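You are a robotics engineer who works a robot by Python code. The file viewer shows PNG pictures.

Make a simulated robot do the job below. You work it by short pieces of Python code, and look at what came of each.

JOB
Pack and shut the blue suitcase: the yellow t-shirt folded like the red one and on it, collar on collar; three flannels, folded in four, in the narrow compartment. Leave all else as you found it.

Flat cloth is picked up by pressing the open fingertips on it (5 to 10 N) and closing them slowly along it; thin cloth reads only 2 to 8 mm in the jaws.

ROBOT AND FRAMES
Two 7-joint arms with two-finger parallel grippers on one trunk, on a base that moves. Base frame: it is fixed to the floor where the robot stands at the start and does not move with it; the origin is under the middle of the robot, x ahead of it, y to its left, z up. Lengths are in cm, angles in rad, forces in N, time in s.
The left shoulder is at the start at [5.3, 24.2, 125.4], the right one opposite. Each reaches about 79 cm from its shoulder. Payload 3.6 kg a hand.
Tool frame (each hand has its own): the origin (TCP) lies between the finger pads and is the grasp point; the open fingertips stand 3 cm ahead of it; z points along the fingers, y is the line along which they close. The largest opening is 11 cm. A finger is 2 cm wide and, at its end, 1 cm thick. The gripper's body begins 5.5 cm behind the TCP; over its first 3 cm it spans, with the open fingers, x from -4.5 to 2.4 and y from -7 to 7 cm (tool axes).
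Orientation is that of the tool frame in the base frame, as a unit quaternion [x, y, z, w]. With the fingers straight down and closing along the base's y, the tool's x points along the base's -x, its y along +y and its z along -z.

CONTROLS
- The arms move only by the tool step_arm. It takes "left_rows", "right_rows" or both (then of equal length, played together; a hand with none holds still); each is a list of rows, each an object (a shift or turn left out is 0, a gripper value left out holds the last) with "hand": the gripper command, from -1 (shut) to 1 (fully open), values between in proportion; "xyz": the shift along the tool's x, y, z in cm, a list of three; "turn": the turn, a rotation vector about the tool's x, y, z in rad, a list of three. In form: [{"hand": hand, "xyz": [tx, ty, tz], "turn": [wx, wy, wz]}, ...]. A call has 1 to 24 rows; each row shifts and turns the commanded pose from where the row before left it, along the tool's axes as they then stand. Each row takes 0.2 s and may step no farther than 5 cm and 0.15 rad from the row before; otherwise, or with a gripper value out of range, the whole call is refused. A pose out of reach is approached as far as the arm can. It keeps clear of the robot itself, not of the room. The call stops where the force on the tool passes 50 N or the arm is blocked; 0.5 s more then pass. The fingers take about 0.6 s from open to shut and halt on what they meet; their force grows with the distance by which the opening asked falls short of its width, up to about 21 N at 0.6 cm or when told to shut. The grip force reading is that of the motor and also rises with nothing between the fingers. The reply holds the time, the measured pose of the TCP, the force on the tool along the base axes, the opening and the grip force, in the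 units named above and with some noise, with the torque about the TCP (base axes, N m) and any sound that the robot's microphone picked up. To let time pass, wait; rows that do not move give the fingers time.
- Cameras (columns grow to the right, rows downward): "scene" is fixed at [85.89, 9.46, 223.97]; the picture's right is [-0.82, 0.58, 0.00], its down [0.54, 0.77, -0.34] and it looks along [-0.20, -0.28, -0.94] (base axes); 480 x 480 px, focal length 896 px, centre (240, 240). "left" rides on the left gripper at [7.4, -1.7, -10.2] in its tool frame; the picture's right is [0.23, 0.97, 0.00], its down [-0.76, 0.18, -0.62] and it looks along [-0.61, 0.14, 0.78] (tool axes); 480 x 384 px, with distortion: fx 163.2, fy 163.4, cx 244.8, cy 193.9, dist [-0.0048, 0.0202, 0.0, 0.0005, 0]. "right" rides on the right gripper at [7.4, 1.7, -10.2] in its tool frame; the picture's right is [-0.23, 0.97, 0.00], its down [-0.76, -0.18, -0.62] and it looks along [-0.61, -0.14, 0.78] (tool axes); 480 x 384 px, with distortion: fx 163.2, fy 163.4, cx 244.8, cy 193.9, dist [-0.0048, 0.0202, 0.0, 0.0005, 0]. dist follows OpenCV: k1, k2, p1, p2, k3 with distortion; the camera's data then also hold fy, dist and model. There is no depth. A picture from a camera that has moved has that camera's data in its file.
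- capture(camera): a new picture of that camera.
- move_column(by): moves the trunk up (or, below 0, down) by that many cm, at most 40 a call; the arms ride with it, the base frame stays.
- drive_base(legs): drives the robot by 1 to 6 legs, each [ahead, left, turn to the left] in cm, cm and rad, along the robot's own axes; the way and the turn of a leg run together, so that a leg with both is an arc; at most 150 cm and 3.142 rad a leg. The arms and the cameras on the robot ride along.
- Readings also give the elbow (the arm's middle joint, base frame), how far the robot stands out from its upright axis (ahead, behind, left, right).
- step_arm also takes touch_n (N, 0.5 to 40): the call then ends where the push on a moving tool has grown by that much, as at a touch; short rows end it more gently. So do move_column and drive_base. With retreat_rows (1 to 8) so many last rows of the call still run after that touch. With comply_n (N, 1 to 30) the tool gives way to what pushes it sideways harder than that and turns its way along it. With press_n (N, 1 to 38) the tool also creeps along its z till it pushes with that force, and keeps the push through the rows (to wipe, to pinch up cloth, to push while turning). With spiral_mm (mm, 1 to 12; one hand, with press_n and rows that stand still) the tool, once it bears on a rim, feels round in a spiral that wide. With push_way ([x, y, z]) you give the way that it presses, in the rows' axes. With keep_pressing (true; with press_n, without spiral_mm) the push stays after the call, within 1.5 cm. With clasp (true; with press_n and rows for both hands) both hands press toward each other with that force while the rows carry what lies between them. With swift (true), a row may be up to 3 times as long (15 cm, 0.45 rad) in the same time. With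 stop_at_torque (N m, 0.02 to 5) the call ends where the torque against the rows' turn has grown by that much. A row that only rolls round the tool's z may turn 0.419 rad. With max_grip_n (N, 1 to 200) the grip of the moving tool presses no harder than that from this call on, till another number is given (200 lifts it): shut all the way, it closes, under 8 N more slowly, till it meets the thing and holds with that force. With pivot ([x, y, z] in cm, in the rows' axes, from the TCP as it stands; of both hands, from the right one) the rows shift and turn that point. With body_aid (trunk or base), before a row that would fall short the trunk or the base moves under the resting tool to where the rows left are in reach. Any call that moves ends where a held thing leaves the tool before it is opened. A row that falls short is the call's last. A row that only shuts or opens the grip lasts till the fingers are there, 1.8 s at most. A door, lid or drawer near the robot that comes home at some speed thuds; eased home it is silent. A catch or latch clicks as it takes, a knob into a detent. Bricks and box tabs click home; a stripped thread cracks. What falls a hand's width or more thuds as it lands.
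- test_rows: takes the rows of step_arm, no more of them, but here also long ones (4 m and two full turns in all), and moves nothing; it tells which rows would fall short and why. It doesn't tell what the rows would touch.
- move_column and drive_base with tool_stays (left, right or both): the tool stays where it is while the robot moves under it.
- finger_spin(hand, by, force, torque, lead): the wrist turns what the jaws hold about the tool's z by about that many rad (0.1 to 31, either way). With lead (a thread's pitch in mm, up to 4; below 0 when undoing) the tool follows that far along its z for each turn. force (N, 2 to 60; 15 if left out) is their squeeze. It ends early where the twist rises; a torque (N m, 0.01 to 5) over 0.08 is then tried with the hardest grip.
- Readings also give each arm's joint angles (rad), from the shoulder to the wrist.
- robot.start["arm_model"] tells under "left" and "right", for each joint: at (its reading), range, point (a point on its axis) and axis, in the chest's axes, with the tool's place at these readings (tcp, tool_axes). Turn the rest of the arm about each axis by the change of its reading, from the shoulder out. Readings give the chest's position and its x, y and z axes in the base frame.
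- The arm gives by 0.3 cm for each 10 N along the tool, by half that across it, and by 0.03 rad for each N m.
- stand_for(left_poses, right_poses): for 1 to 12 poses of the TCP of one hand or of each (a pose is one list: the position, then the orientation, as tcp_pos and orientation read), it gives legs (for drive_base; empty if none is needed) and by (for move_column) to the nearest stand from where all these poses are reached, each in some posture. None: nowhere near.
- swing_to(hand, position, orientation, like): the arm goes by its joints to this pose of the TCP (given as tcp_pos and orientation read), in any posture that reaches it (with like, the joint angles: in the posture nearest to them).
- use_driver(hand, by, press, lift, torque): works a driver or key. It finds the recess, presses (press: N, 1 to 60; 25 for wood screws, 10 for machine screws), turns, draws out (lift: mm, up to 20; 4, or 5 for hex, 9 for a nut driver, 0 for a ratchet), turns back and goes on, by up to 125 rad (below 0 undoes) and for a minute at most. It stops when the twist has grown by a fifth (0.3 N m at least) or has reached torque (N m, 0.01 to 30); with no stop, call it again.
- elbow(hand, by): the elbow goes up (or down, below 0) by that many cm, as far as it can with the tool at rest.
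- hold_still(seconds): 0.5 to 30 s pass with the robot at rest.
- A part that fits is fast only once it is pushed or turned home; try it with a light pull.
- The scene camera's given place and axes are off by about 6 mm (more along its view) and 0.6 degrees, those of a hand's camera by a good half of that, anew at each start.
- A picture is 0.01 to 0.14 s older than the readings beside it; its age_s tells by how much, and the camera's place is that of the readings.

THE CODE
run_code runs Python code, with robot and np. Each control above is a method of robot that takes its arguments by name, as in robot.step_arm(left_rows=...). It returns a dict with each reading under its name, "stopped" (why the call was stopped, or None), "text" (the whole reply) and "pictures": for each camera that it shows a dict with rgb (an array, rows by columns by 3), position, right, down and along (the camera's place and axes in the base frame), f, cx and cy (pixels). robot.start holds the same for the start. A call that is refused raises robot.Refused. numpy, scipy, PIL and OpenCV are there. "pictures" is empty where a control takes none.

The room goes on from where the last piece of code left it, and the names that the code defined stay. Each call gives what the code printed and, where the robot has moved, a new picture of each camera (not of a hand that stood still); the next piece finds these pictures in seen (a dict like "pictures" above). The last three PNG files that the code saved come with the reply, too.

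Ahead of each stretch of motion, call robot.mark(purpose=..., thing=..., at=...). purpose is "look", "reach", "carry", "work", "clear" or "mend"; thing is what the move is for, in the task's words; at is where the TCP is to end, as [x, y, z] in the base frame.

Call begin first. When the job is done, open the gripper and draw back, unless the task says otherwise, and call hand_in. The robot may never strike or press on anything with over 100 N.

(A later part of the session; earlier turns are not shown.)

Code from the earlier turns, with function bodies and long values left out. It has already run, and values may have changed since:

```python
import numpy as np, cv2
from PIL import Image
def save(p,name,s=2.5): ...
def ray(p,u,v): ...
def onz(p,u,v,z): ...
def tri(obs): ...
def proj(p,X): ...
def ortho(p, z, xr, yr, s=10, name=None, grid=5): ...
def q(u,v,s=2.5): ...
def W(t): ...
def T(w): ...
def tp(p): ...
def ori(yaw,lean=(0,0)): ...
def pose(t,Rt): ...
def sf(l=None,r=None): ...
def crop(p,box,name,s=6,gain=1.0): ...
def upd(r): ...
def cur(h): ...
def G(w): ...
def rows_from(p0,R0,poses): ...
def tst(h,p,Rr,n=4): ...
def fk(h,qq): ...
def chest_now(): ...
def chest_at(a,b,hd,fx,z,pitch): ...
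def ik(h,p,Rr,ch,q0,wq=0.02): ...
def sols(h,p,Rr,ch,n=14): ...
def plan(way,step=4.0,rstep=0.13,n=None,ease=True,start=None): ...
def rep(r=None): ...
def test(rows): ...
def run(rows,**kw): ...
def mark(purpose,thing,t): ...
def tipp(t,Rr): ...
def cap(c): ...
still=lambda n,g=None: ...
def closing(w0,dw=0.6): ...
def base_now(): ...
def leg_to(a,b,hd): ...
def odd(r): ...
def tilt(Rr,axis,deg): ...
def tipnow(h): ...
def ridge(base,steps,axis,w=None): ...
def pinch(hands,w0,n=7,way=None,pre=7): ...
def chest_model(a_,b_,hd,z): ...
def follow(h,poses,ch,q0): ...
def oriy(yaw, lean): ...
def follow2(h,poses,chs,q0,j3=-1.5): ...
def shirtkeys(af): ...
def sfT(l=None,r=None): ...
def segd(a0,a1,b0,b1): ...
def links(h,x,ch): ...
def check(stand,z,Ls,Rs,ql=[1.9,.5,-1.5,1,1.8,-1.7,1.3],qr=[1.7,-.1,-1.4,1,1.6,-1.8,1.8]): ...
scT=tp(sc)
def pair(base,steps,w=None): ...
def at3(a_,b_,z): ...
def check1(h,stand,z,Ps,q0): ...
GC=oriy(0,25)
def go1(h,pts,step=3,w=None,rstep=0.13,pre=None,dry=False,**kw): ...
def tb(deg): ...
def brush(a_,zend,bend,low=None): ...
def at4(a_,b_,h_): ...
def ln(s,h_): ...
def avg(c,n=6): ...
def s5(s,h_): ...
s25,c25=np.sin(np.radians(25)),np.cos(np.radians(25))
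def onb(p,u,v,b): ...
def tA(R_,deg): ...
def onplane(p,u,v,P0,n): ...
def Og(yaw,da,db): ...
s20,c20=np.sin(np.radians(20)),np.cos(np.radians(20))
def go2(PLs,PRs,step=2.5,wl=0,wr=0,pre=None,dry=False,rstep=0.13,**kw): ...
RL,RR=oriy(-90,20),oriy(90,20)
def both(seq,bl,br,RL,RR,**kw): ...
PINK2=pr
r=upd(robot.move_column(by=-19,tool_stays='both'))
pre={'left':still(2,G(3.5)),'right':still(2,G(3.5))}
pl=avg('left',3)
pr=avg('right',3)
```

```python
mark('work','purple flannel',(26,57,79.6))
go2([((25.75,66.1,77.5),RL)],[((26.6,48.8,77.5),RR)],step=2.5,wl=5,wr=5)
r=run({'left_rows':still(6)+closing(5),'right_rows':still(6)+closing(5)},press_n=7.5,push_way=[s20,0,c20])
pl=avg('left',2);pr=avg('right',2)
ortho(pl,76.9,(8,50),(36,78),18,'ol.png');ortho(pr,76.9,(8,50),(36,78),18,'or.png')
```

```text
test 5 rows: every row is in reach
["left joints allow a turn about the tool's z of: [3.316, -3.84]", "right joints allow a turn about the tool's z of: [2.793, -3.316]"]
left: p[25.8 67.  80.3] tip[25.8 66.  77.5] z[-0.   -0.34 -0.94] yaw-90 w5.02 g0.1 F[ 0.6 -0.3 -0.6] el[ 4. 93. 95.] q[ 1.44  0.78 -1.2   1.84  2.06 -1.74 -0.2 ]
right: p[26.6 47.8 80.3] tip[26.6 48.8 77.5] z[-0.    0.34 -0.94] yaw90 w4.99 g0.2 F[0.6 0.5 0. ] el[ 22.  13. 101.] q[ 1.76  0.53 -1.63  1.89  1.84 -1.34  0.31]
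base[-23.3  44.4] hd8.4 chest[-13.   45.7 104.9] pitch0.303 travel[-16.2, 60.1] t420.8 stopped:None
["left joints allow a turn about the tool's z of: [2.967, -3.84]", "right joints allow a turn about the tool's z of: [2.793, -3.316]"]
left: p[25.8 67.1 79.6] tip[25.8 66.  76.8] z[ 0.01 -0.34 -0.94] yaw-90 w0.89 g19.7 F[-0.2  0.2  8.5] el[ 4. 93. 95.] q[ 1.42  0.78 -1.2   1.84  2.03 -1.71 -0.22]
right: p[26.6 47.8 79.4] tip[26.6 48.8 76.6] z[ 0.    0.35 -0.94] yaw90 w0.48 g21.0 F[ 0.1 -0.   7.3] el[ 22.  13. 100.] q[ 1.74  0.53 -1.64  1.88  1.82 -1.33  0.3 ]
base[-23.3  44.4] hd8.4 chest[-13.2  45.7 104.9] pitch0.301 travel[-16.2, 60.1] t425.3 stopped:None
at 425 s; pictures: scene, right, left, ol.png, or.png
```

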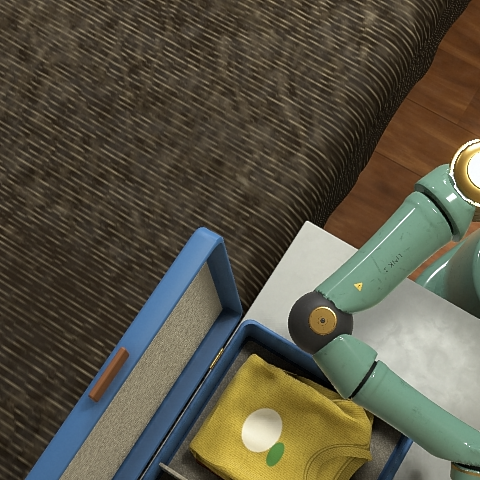

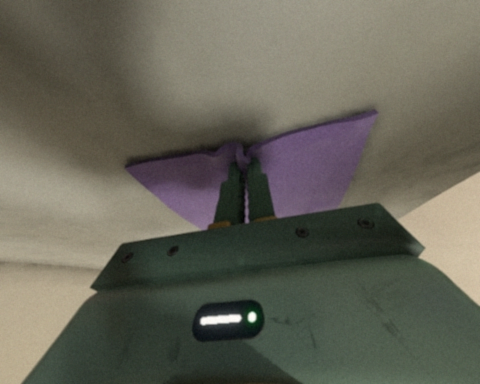

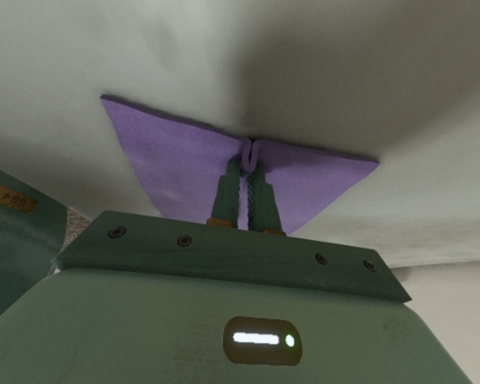

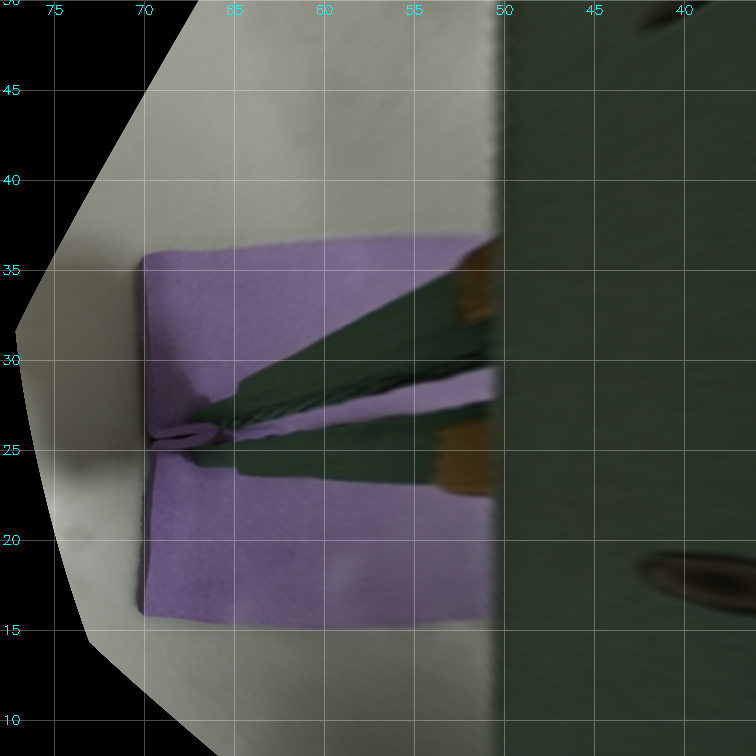

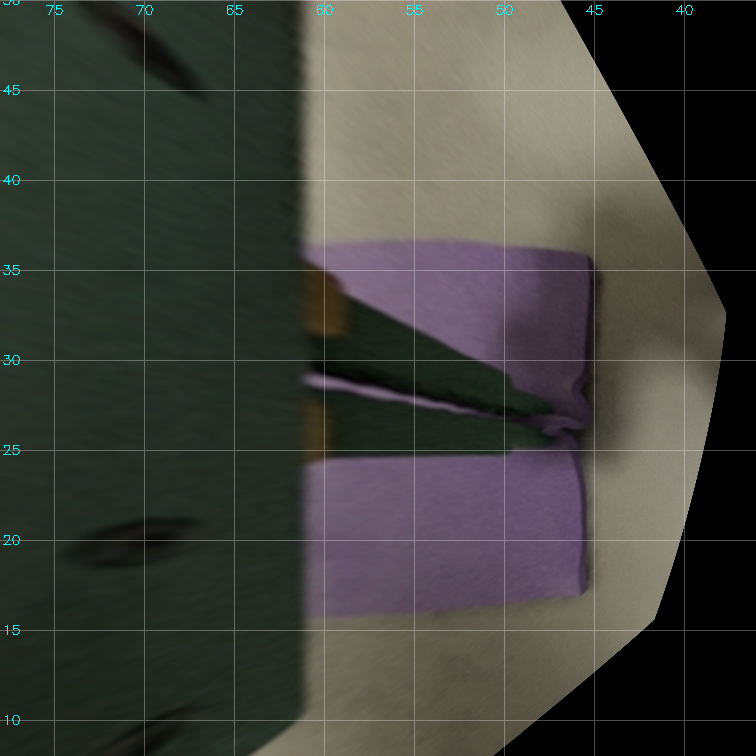

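```python
mark('work','purple flannel',(26.5,57,93))
go2([((25.9,66.05,82),RL),((26.3,66.05,90.2),RL)],[((26.6,48.8,82),RR),((26.5,48.8,90.2),RR)],step=2.0)
pl=avg('left',2);pr=avg('right',2)
Image.fromarray(pl['rgb'][30:230,140:360]).resize((880,800),Image.BICUBIC).save('l.png');Image.fromarray(pr['rgb'][30:230,140:360]).resize((880,800),Image.BICUBIC).save('r.png')
```

```text
test 8 rows: every row is in reach
["left joints allow a turn about the tool's z of: [3.665, -3.84]", "right joints allow a turn about the tool's z of: [3.491, -4.014]"]
left: p[26.4 67.1 92.7] tip[26.4 66.1 89.9] z[-0.   -0.34 -0.94] yaw-90 w0.48 g21.0 F[ 0.8 -0.2 -0.8] el[  7.  93. 102.] q[ 1.76  0.77 -1.22  1.81  2.4  -1.94 -0.03]
right: p[26.5 47.9 92.7] tip[26.5 48.9 89.9] z[-0.    0.34 -0.94] yaw90 w0.48 g20.9 F[ 0.8  0.5 -0.4] el[ 22.  13. 109.] q[ 2.02  0.53 -1.54  1.89  2.19 -1.52  0.38]
base[-23.3  44.4] hd8.4 chest[-13.   45.7 104.9] pitch0.303 travel[-16.2, 60.1] t427.5 stopped:None
at 428 s; pictures: scene, right, left, l.png, r.png
```

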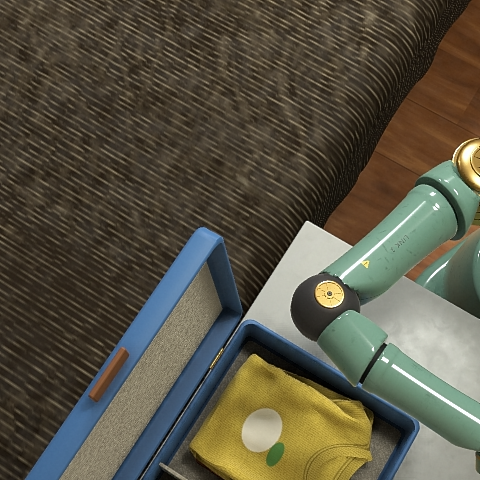

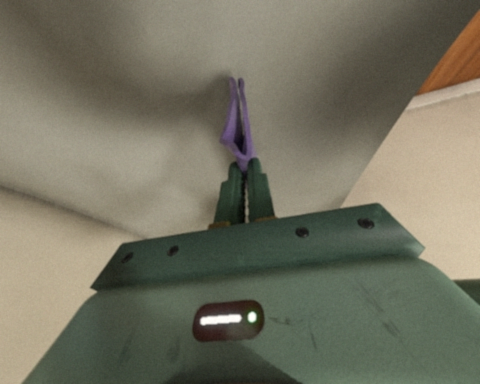

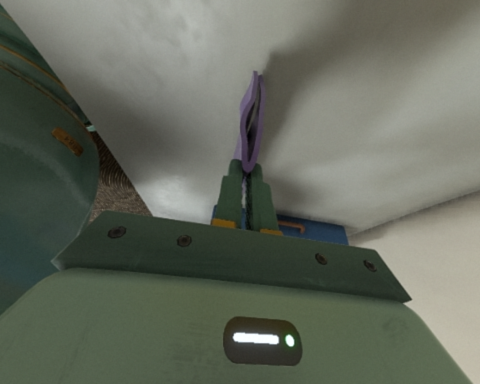

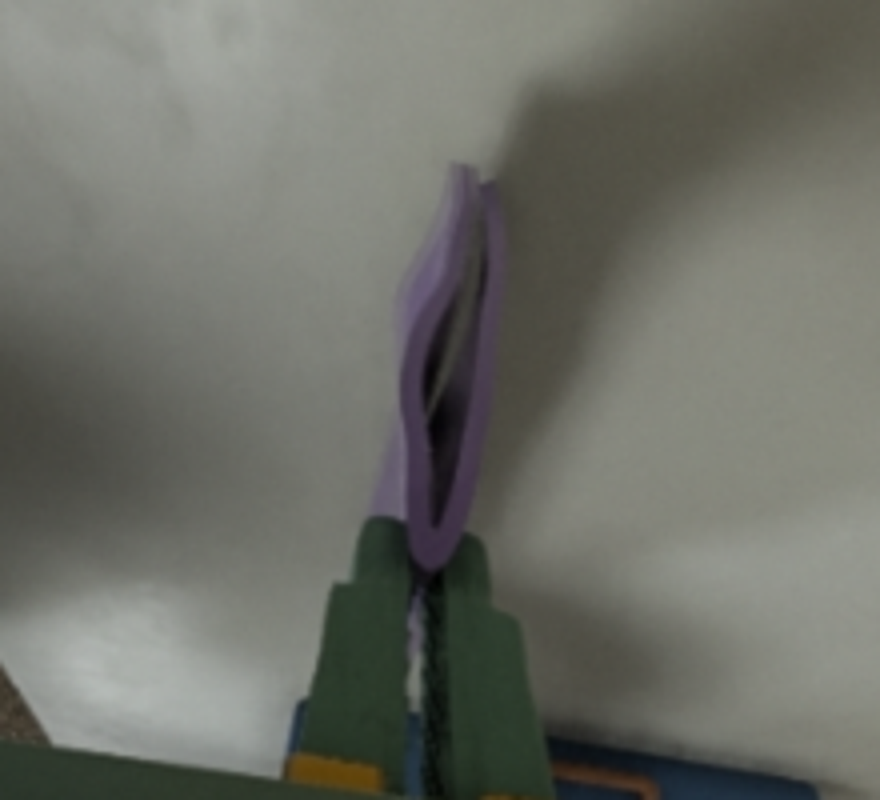

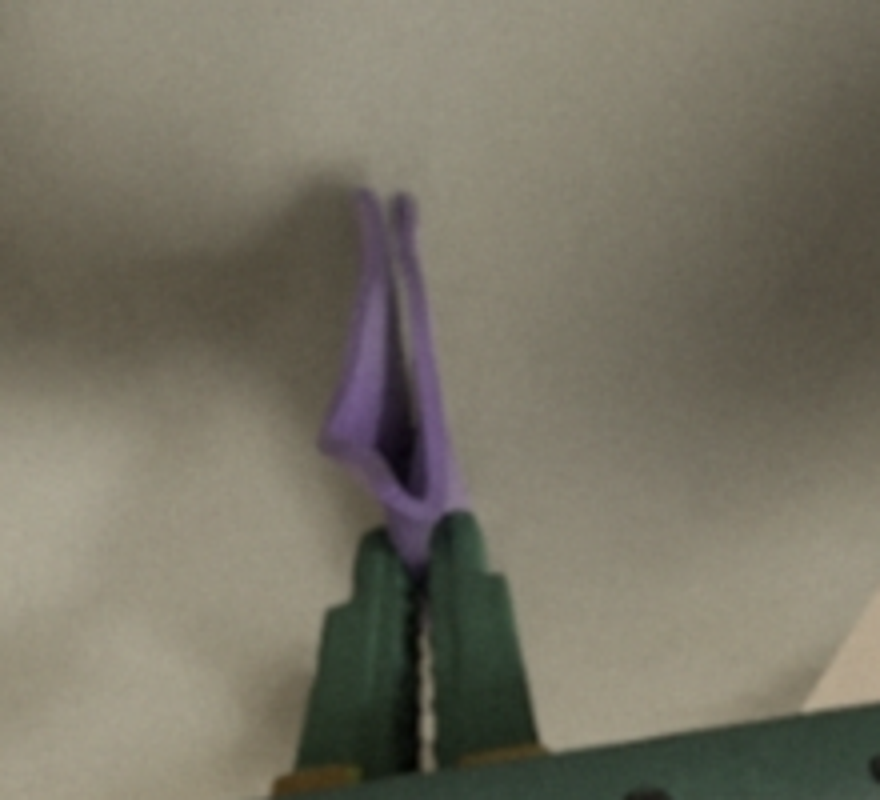

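```python
mark('work','purple flannel',(45,57,81))
r=both([(30,89.3,0),(35,86.4,0),(39.5,82.4,-2),(43,79.2,-3),(45,78.3,-3)],66.05,48.8,RL,RR,step=1.8)
pl=avg('left',2);pr=avg('right',2)
ortho(pl,77.0,(20,60),(36,78),18,'ol.png');ortho(pr,77.0,(20,60),(36,78),18,'or.png')
```

```text
test 15 rows: left hand would fall short: row 15 (row 15: the arm is stretched; short by 0.8 cm and 0.0 rad; the last pose is in reach with the trunk moved by -15.0 cm; with body_aid the robot looks for a place from which the rows are in reach)
at 429 s; pictures: scene, ol.png, or.png
```

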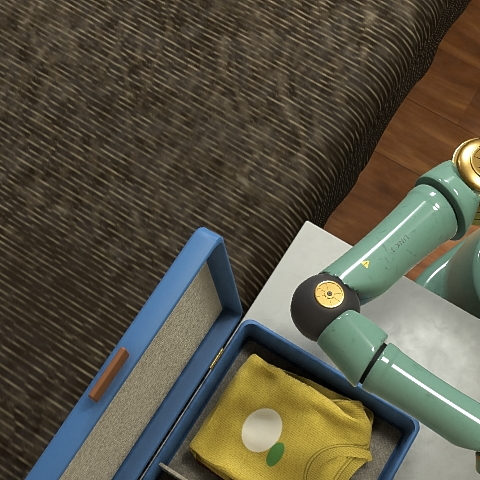

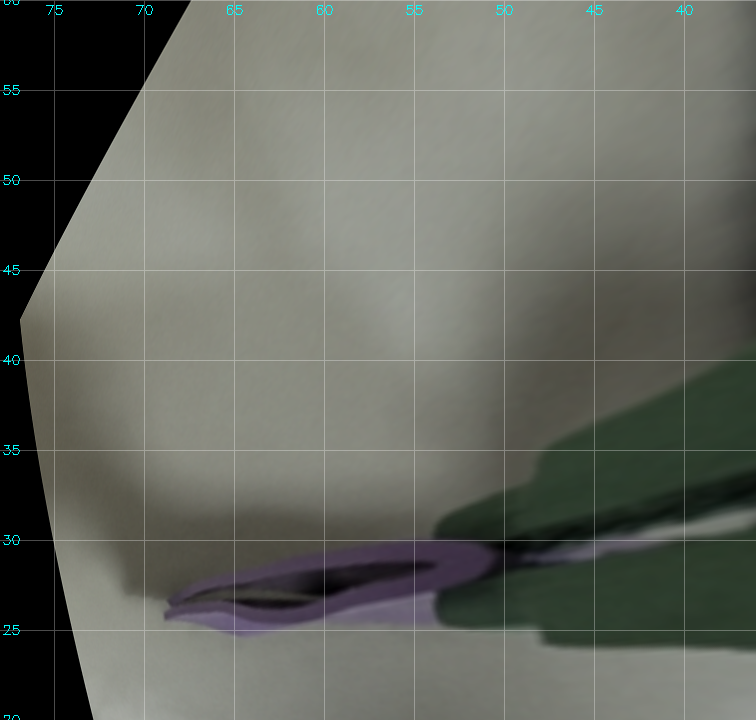

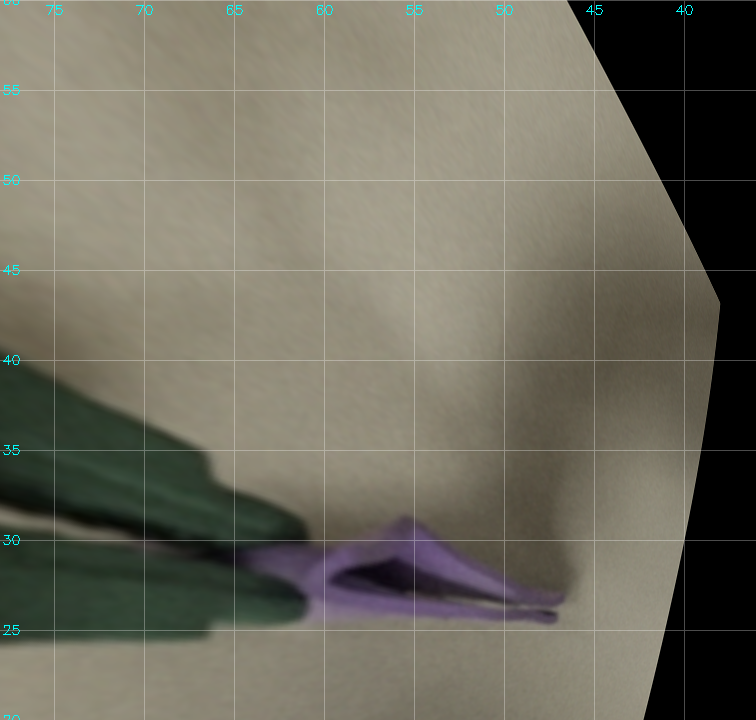

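```python
mark('work','purple flannel',(43.5,57,81))
r=both([(29.3,89.1,0),(34,86.3,0),(38.3,82.4,-1),(41.7,79.2,-2),(43.5,78.3,-2)],66.05,48.8,RL,RR,step=1.8)
pl=avg('left',2);pr=avg('right',2)
ortho(pl,77.0,(20,60),(36,78),18,'ol.png');ortho(pr,77.0,(20,60),(36,78),18,'or.png')
```

```text
test 14 rows: every row is in reach
["left joints allow a turn about the tool's z of: [2.269, -3.84]", "right joints allow a turn about the tool's z of: [3.665, -2.793]"]
left: p[43.6 67.1 81. ] tip[43.5 66.  78.2] z[-0.04 -0.34 -0.94] yaw-89 w0.48 g20.8 F[ 0.7 -0.1 -0.4] el[15. 77. 99.] q[ 1.67  0.17 -1.16  0.57  2.1  -1.9  -0.74]
right: p[43.8 47.7 81.1] tip[43.7 48.7 78.3] z[-0.03  0.34 -0.94] yaw90 w0.48 g20.9 F[ 0.4  0.5 -0.1] el[ 23.  21. 100.] q[ 1.73  0.26 -1.47  0.97  2.14 -1.56 -0.29]
base[-23.3  44.4] hd8.4 chest[-13.   45.7 104.9] pitch0.303 travel[-16.2, 60.1] t432.1 stopped:None
at 432 s; pictures: scene, right, left, ol.png, or.png
```

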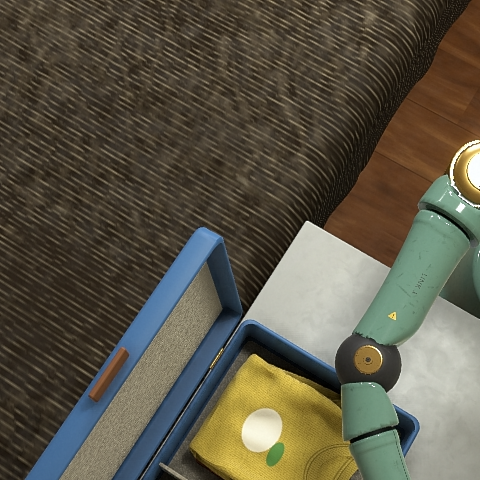

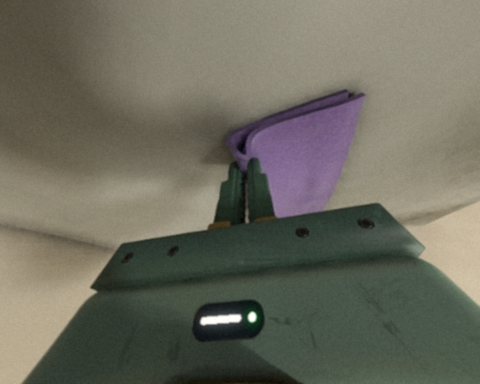

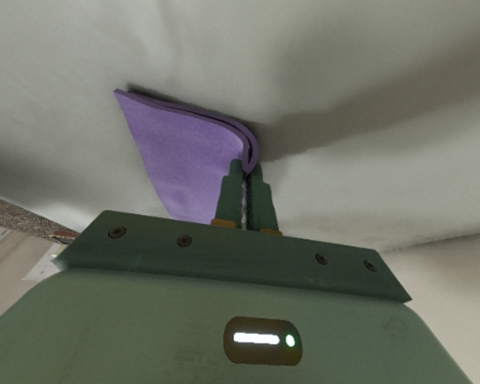

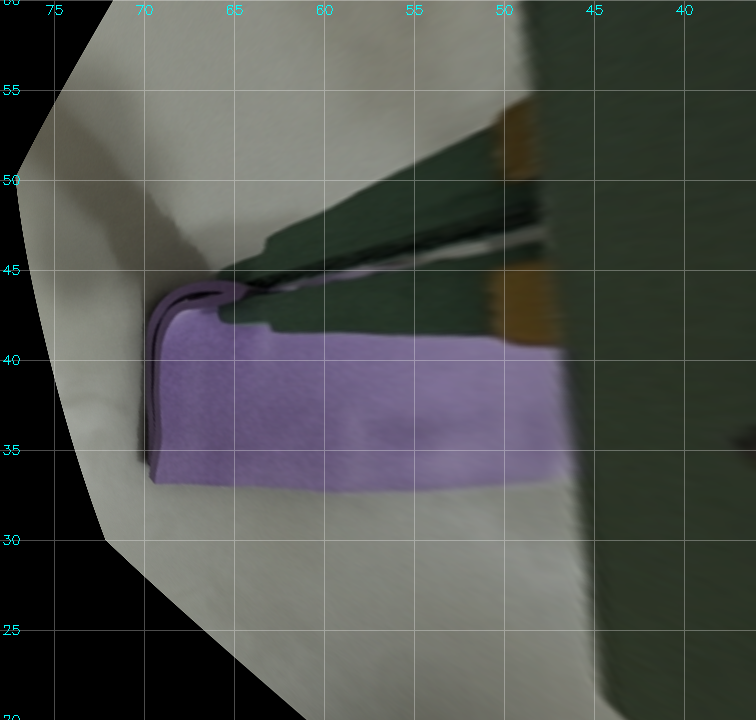

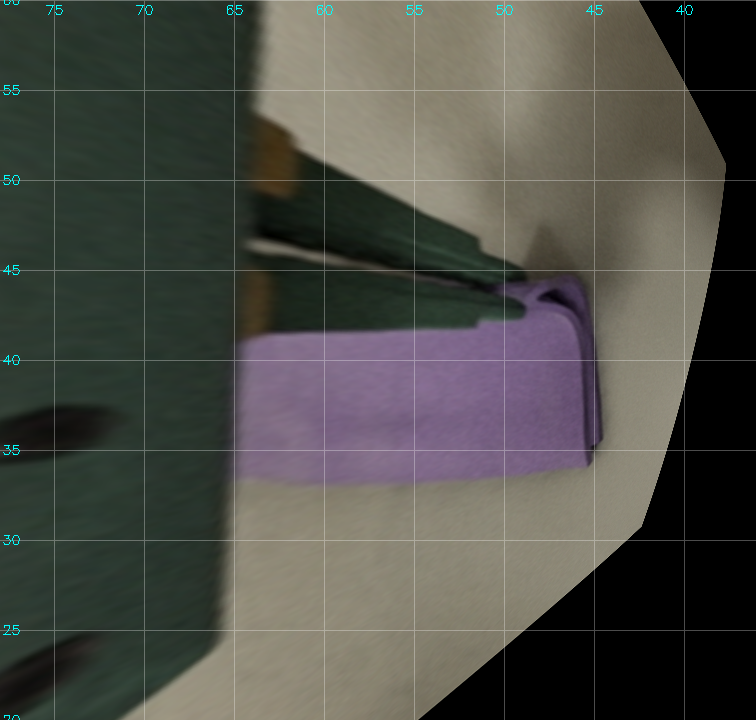

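```python
mark('reach','purple flannel',(37,57,88))
pre={'left':still(2,G(3.5)),'right':still(2,G(3.5))}
go2([((43.3,67.2,82),tA(RL,2),3.5),((36,74,87),oriy(-72,20),5),((27,78,90),oriy(-55,22),5)],
    [((43.5,47.6,82),tA(RR,2),3.5),((41,51,86.5),oriy(45,22),6.5),((38,57,85),GC,6.5)],step=2.5,pre=pre)
pr=avg('right',3)
ortho(pr,77.0,(22,57),(37,77),20,'or.png')
```

```text
test 18 rows: every row is in reach
["left joints allow a turn about the tool's z of: [3.84, -2.967]", "right joints allow a turn about the tool's z of: [1.396, -5.061]"]
left: p[26.3 79.  92.8] tip[27. 78. 90.] z[ 0.22 -0.31 -0.93] yaw-55 w4.99 g0.1 F[ 0.  -0.2 -1.1] el[ -2.  98. 102.] q[ 1.68  1.1  -1.13  1.88  2.26 -1.8   0.23]
right: p[36.8 57.  87.8] tip[38.  57.  85.1] z[ 0.42  0.   -0.91] yaw-0 w6.48 g0.1 F[0.8 1.2 0.1] el[ 22.  30. 112.] q[ 2.15 -0.02 -1.92  1.36  1.91 -1.5   1.99]
base[-23.3  44.4] hd8.4 chest[-13.   45.7 104.8] pitch0.303 travel[-16.2, 60.1] t436.5 stopped:None
at 437 s; pictures: scene, right, left, or.png
```

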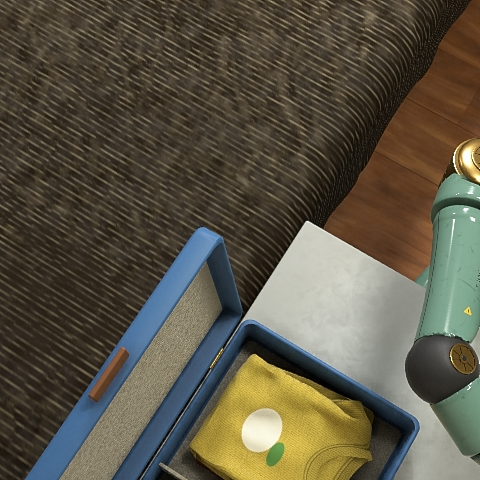

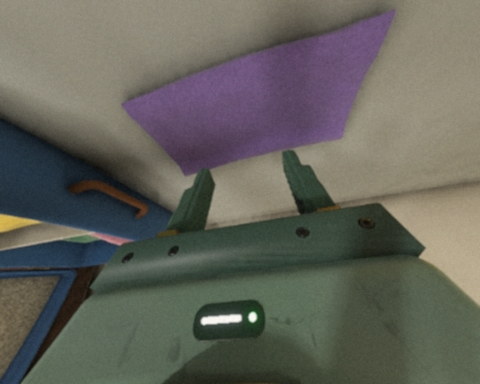

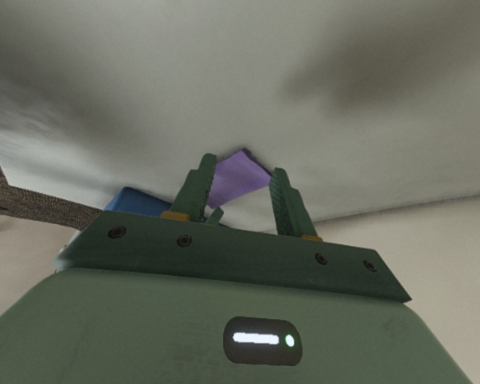

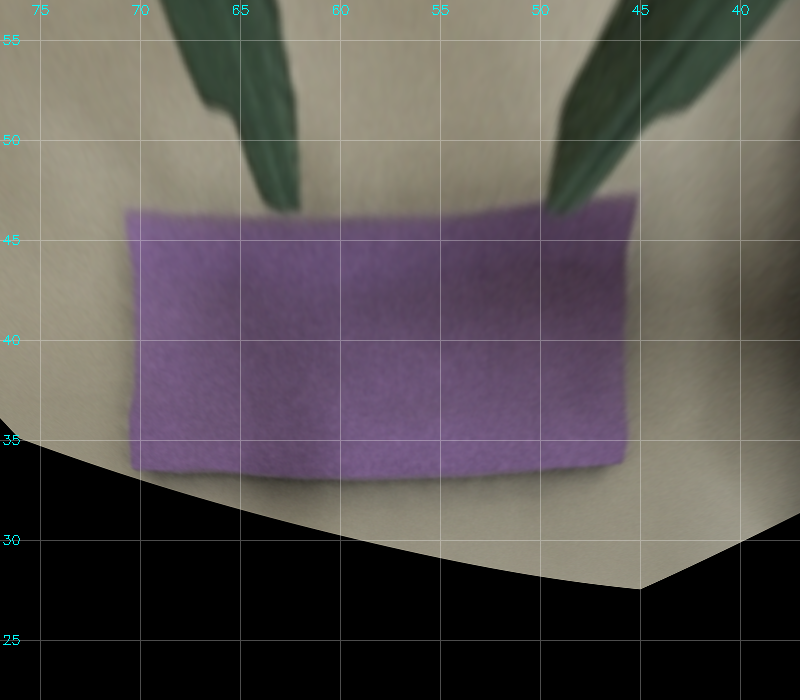

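```python
go1('right',[((51,47,91.5),GC)]+brush(58.2,82.3,21.3),w=6.5,step=3,dry=True)
mark('work','purple flannel',(39,58.1,79.7))
go1('right',[((40.2,58.15,77.9),GC)],step=2.2,w=6.5)
r=run({'right_rows':still(6)+closing(6.5)},press_n=7.5,push_way=[s25,0,c25])
pr=avg('right',2)
ortho(pr,77.0,(22,57),(37,77),20,'or.png')
```

```text
test 20 rows: every row is in reach
test 4 rows: every row is in reach
["right joints allow a turn about the tool's z of: [1.222, -4.887]"]
left: p[26.3 79.  92.8] tip[26.9 78.1 90. ] z[ 0.21 -0.31 -0.93] yaw-55 w4.99 g0.1 F[ 0.2 -0.4 -1. ] el[ -2.  99. 102.] q[ 1.68  1.1  -1.13  1.88  2.26 -1.8   0.23]
right: p[39.  58.2 80.5] tip[40.3 58.2 77.8] z[ 0.42 -0.   -0.91] yaw0 w6.48 g0.1 F[0.6 1.3 0.2] el[ 22.  32. 106.] q[ 1.97 -0.09 -1.96  1.17  1.77 -1.4   1.9 ]
base[-23.3  44.4] hd8.4 chest[-13.   45.7 104.8] pitch0.303 travel[-16.2, 60.1] t437.8 stopped:None
["right joints allow a turn about the tool's z of: [1.047, -4.887]"]
left: p[26.2 79.  92.8] tip[26.9 78.1 90. ] z[ 0.22 -0.31 -0.93] yaw-55 w4.99 g0.1 F[ 0.1 -0.5 -0.9] el[ -2.  99. 102.] q[ 1.68  1.1  -1.13  1.88  2.26 -1.8   0.23]
right: p[38.9 58.2 79.8] tip[40.2 58.2 77.1] z[ 0.43 -0.   -0.9 ] yaw-0 w0.96 g21.1 F[0.  0.9 7. ] el[ 22.  32. 106.] q[ 1.96 -0.1  -1.96  1.16  1.74 -1.39  1.92]
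base[-23.3  44.4] hd8.4 chest[-13.1  45.7 104.9] pitch0.302 travel[-16.2, 60.1] t442.1 stopped:None
at 442 s; pictures: scene, right, or.png
```

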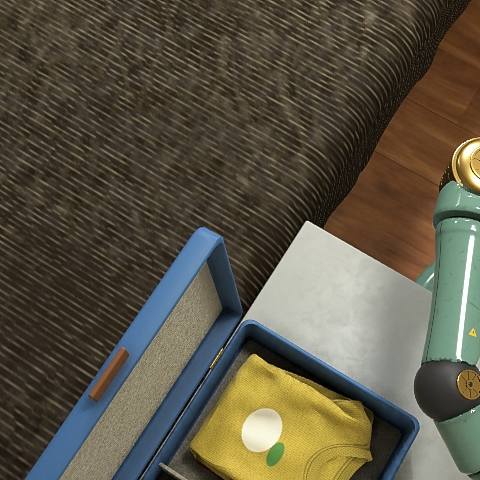

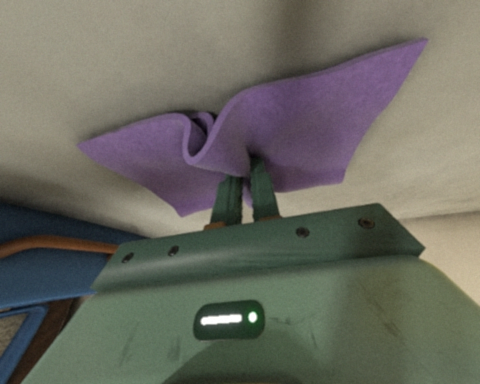

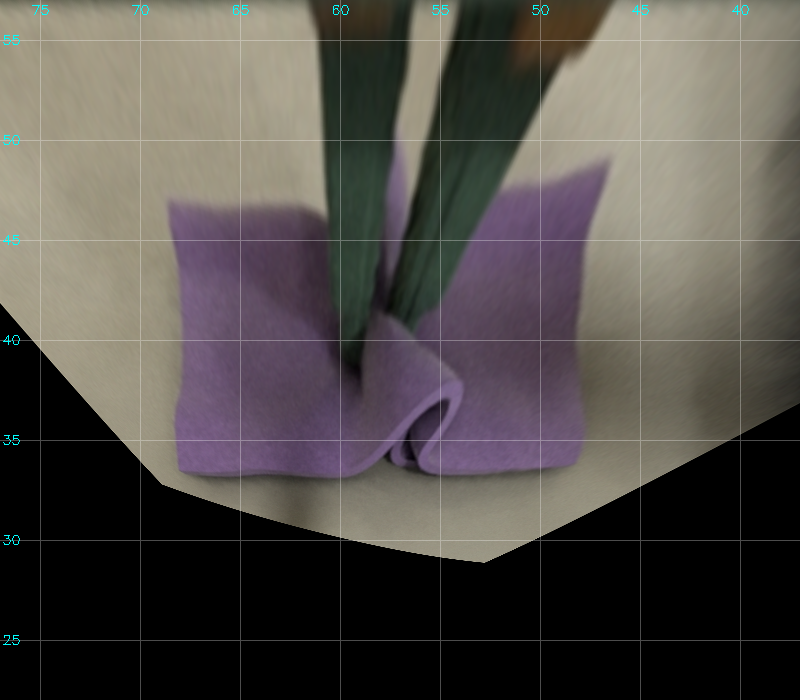

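```python
mark('carry','purple flannel',(55,43,95))
go1('right',[((40.4,58.1,84),GC),((43,56.5,91),GC),((56,43.5,92),GC)],step=2.5,w=0)
pr=avg('right',4)
Image.fromarray(pr['rgb']).resize((960,768),Image.LANCZOS).save('r.png')
Image.fromarray(pr['rgb'][80:220,0:180]).resize((1080,840),Image.BICUBIC).save('r2.png')
```

```text
test 16 rows: every row is in reach
["right joints allow a turn about the tool's z of: [1.92, -4.189]"]
left: p[26.3 79.  92.8] tip[26.9 78.1 90. ] z[ 0.21 -0.31 -0.93] yaw-55 w4.99 g0.0 F[ 0.4 -0.3 -0.8] el[ -2.  99. 102.] q[ 1.68  1.1  -1.13  1.88  2.26 -1.8   0.23]
right: p[54.9 43.5 94.2] tip[56.2 43.5 91.5] z[ 0.42 -0.   -0.91] yaw-0 w0.94 g20.7 F[ 0.5  1.3 -0.2] el[ 23.  28. 109.] q[ 2.04  0.04 -1.71  0.57  1.95 -1.55  1.16]
base[-23.3  44.4] hd8.4 chest[-13.   45.7 104.9] pitch0.303 travel[-16.2, 60.1] t445.8 stopped:None
at 447 s; pictures: scene, right, r.png, r2.png
```

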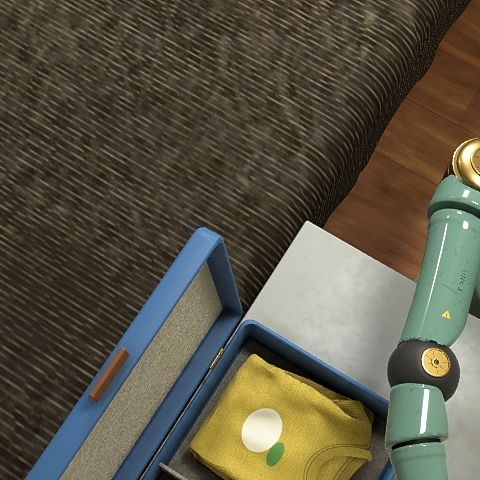

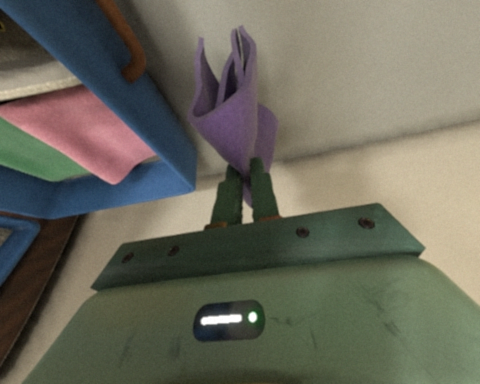

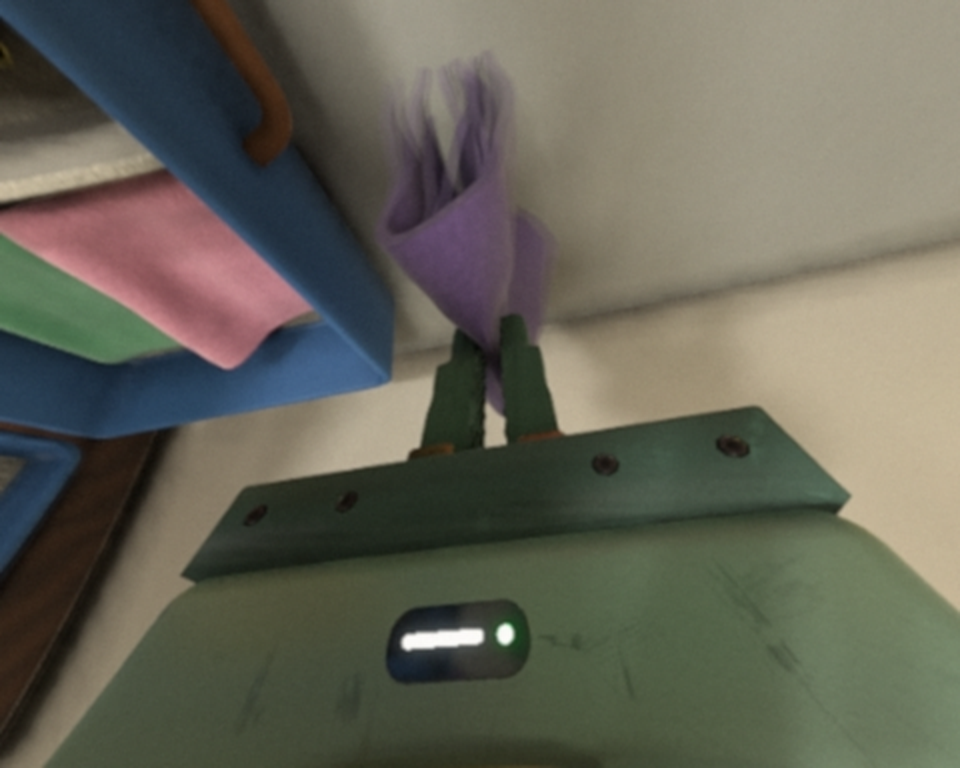

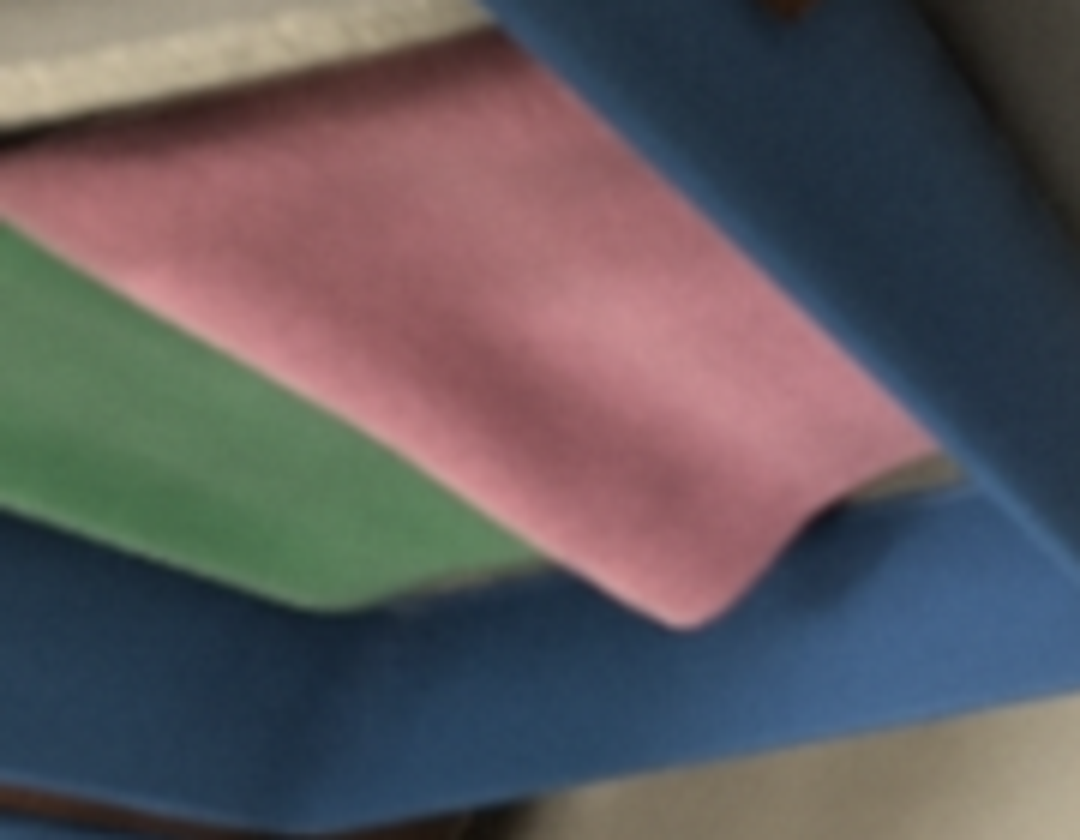

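```python
print('pink ridge far end',tri([(pr,688/6,80+628/6),(PINK2,80+700/5,30+672/5)]))
print('green far hinge corner',tri([(pr,325/6,80+610/6),(PINK2,80+400/5,30+675/5)]))
# ridge crest near end
for z in (80,81,82,83): print(z,onz(pr,0,80+205/6,z).round(1),onz(PINK2,80+492/5,30+258/5,z).round(1),onz(pr,300/6,80+385/6,z).round(1),onz(PINK2,80+570/5,30+420/5,z).round(1))
```

```text
pink ridge far end (array([64.6 , 17.93, 82.69]), [0.0, 0.0])
green far hinge corner (array([63.67,  5.19, 79.96]), [0.16, 0.16])
80 [51.9 16.3 80. ] [51.4 16.6 80. ] [56.3 15.5 80. ] [55.9 16.6 80. ]
81 [51.5 17.7 81. ] [51.2 16.9 81. ] [55.7 17.  81. ] [55.5 16.9 81. ]
82 [51.1 19.1 82. ] [50.9 17.3 82. ] [55.1 18.4 82. ] [55.1 17.3 82. ]
83 [50.7 20.6 83. ] [50.7 17.6 83. ] [54.5 19.9 83. ] [54.7 17.7 83. ]
at 447 s; pictures: none, as the robot has not moved
```

```python
mark('carry','purple flannel',(57,21.6,84.5))
P=[((58.2,39,91.3),GC),((58.2,33,90.7),tb(3)),((58.2,28,89.2),tb(9)),((58.2,24,86.3),tb(14)),((58.2,20.8,82.0),tb(16))]
go1('right',P,w=0,step=1.7)
pr=avg('right',3)
Image.fromarray(pr['rgb']).resize((960,768),Image.LANCZOS).save('r.png')
ortho(pr,80,(40,72),(-2,40),20,'or.png')
```

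```text
test 18 rows: every row is in reach
["right joints allow a turn about the tool's z of: [2.094, -3.84]"]
left: p[26.3 79.  92.8] tip[26.9 78.1 90. ] z[ 0.21 -0.31 -0.93] yaw-55 w4.99 g0.2 F[ 0.6 -0.5 -0.9] el[ -2.  99. 102.] q[ 1.69  1.1  -1.13  1.88  2.26 -1.8   0.23]
right: p[57.  21.5 84.6] tip[58.3 20.7 82. ] z[ 0.42 -0.25 -0.87] yaw8 w0.91 g19.9 F[0.6 1.5 0.8] el[ 23.  15. 105.] q[ 1.94  0.47 -1.87  0.87  1.71 -1.39  0.97]
base[-23.3  44.4] hd8.4 chest[-13.   45.7 104.8] pitch0.304 travel[-16.2, 60.1] t451.2 stopped:None
at 451 s; pictures: scene, right, r.png, or.png
```

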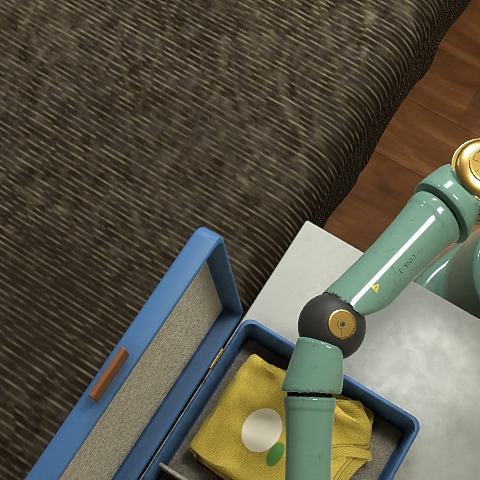

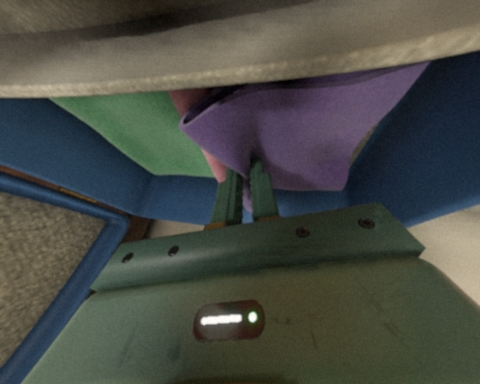

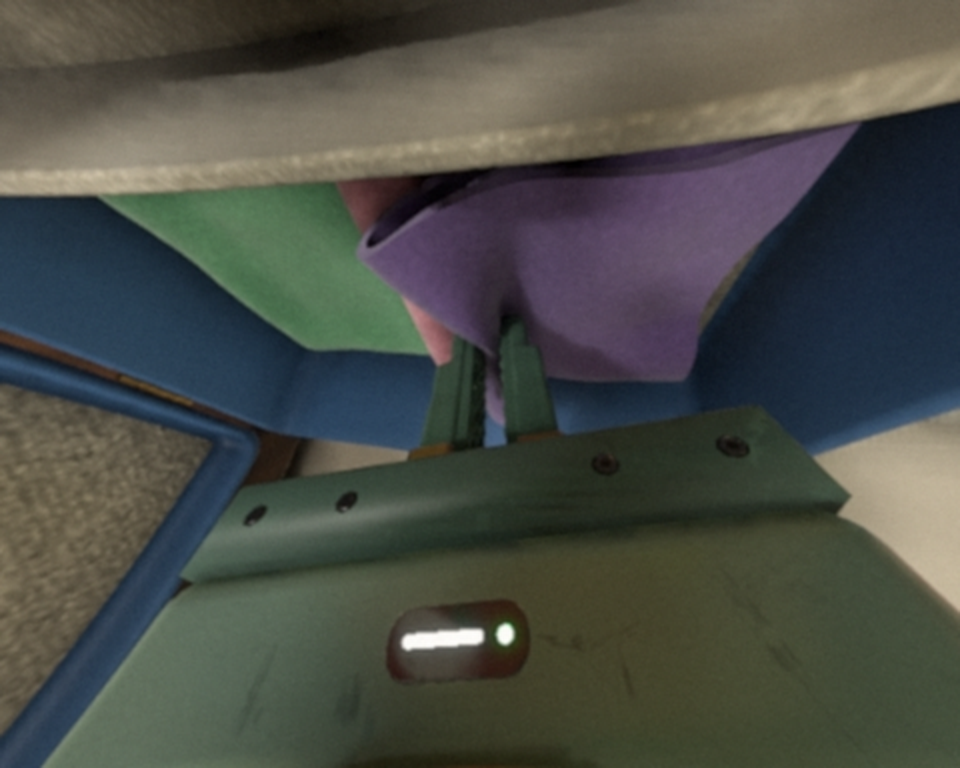

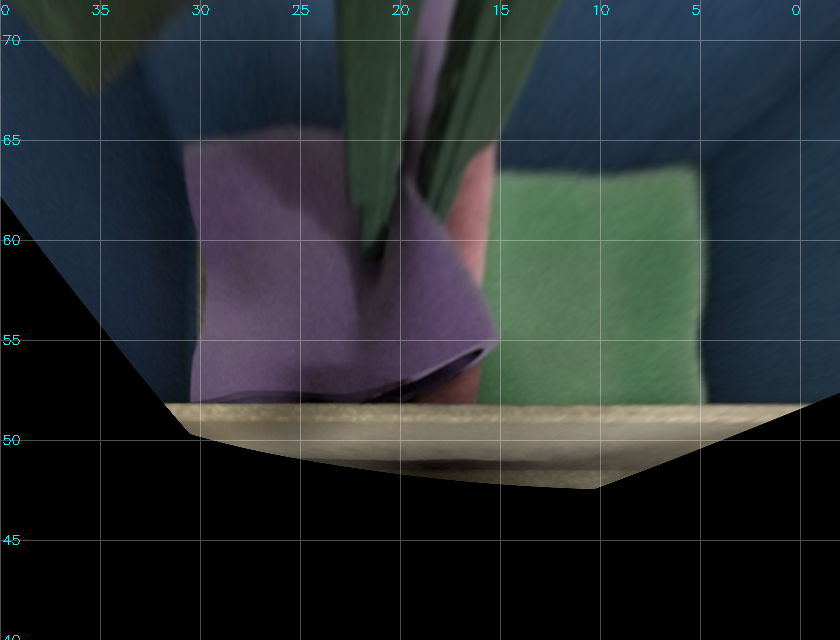

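```python
mark('clear','purple flannel',(53,24,99))
go1('right',[((57.4,21.0,87),tb(12)),((54,24,96),oriy(0,14))],w=4,step=2.5,pre=still(2,G(4)))
pr=avg('right',6);PUR1=pr
Image.fromarray(pr['rgb'][30:190,80:320]).resize((1200,800),Image.BICUBIC).save('r.png')
ortho(pr,80.5,(40,72),(-2,40),20,'or.png')
```

```text
test 9 rows: every row is in reach
["right joints allow a turn about the tool's z of: [2.094, -4.014]"]
left: p[26.3 79.  92.8] tip[26.9 78.1 90. ] z[ 0.21 -0.31 -0.93] yaw-55 w4.99 g0.1 F[ 0.4 -0.4 -1. ] el[ -2.  99. 102.] q[ 1.69  1.1  -1.13  1.88  2.26 -1.8   0.23]
right: p[53.2 24.1 99. ] tip[53.9 24.1 96. ] z[ 0.25  0.   -0.97] yaw-0 w4.03 g0.1 F[0.6 0.8 0.2] el[ 22.  14. 112.] q[ 2.16  0.48 -1.72  0.78  2.23 -1.83  1.02]
base[-23.3  44.4] hd8.4 chest[-13.   45.7 104.8] pitch0.303 travel[-16.2, 60.1] t453.8 stopped:None
at 454 s; pictures: scene, right, r.png, or.png
```

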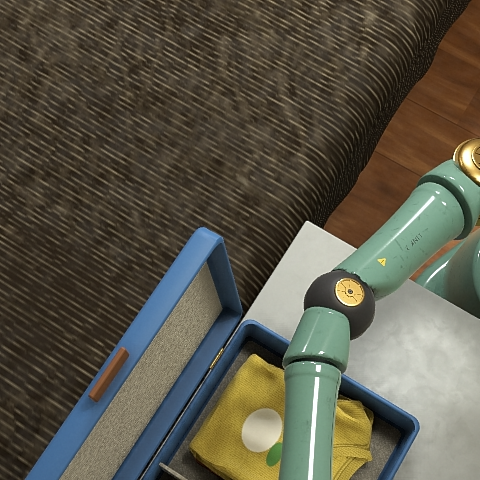

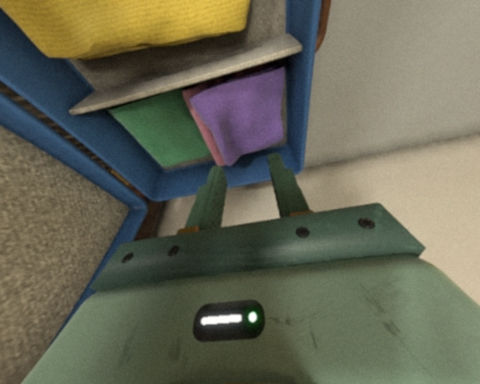

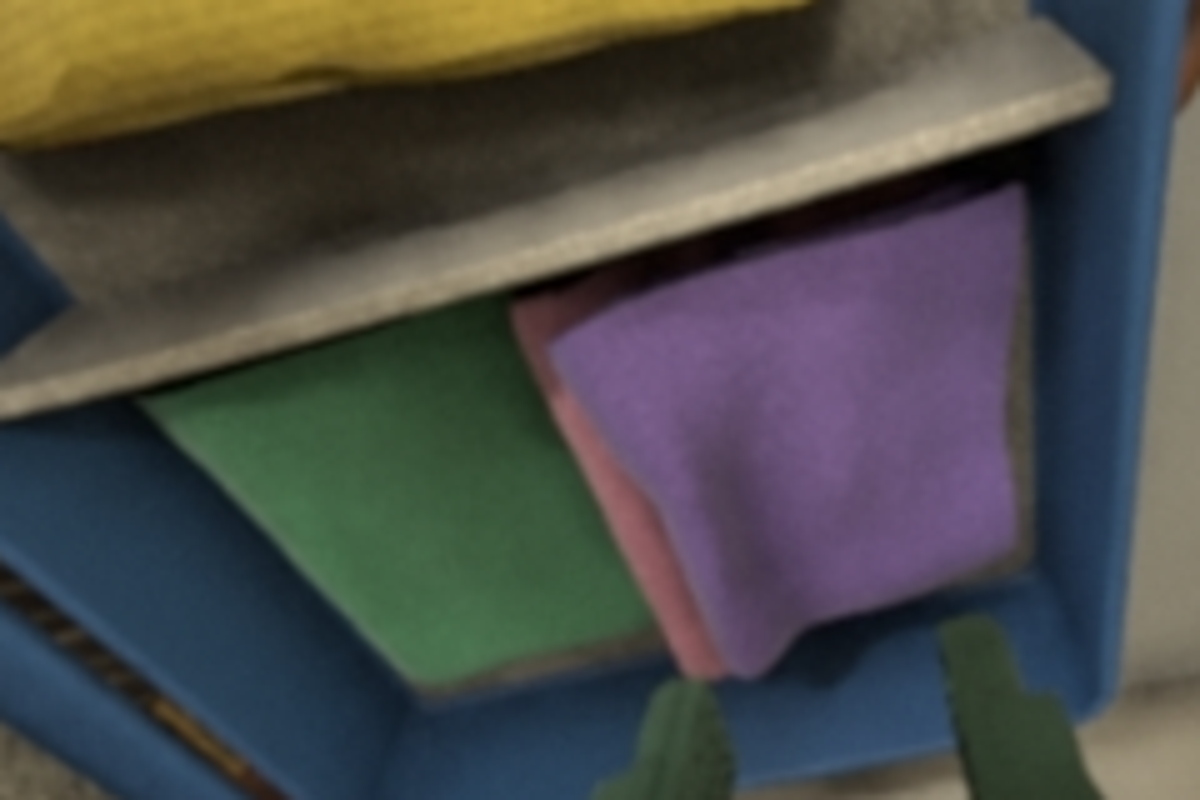

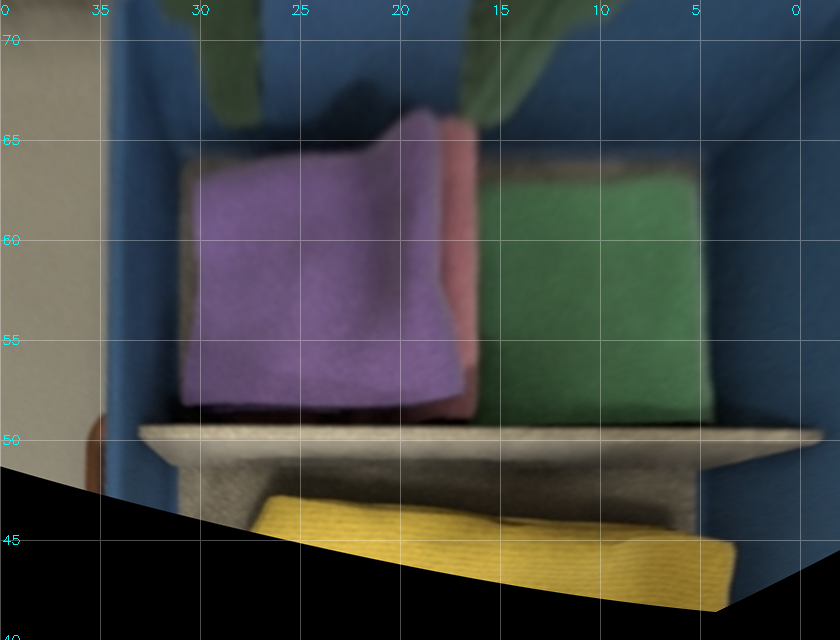

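```python
ps=avg('scene',6)
A=ortho(scT,79,(18,52),(-2,36),16);B=ortho(ps,81,(18,52),(-2,36),16)
Image.fromarray(np.hstack([A,B])).save('os.png')
for k in ('L','R','L1','R1','L2','R2','L3','R3','LT','RT0','a','b','bb','p','s_'):
    v=globals()[k];print(k,np.round(v['position'],0),v['rgb'].shape)
```

```text
L [ 32.  10. 128.] (384, 480, 3)
R [ 30. -27. 134.] (384, 480, 3)
L1 [ 16.  46. 124.] (384, 480, 3)
R1 [ -7.  35. 120.] (384, 480, 3)
L2 [18. 47. 99.] (384, 480, 3)
R2 [-5. 51. 97.] (384, 480, 3)
L3 [ 30.  48. 100.] (384, 480, 3)
R3 [ 9. 53. 99.] (384, 480, 3)
LT [  5.  41. 128.] (384, 480, 3)
RT0 [-11.   7. 134.] (384, 480, 3)
a [14. 57. 90.] (384, 480, 3)
b [ 25.  43. 102.] (384, 480, 3)
bb [13. 34. 86.] (384, 480, 3)
p [ 54.  19. 224.] (480, 480, 3)
s_ [ 54.  19. 224.] (480, 480, 3)
at 454 s; pictures: os.png
```

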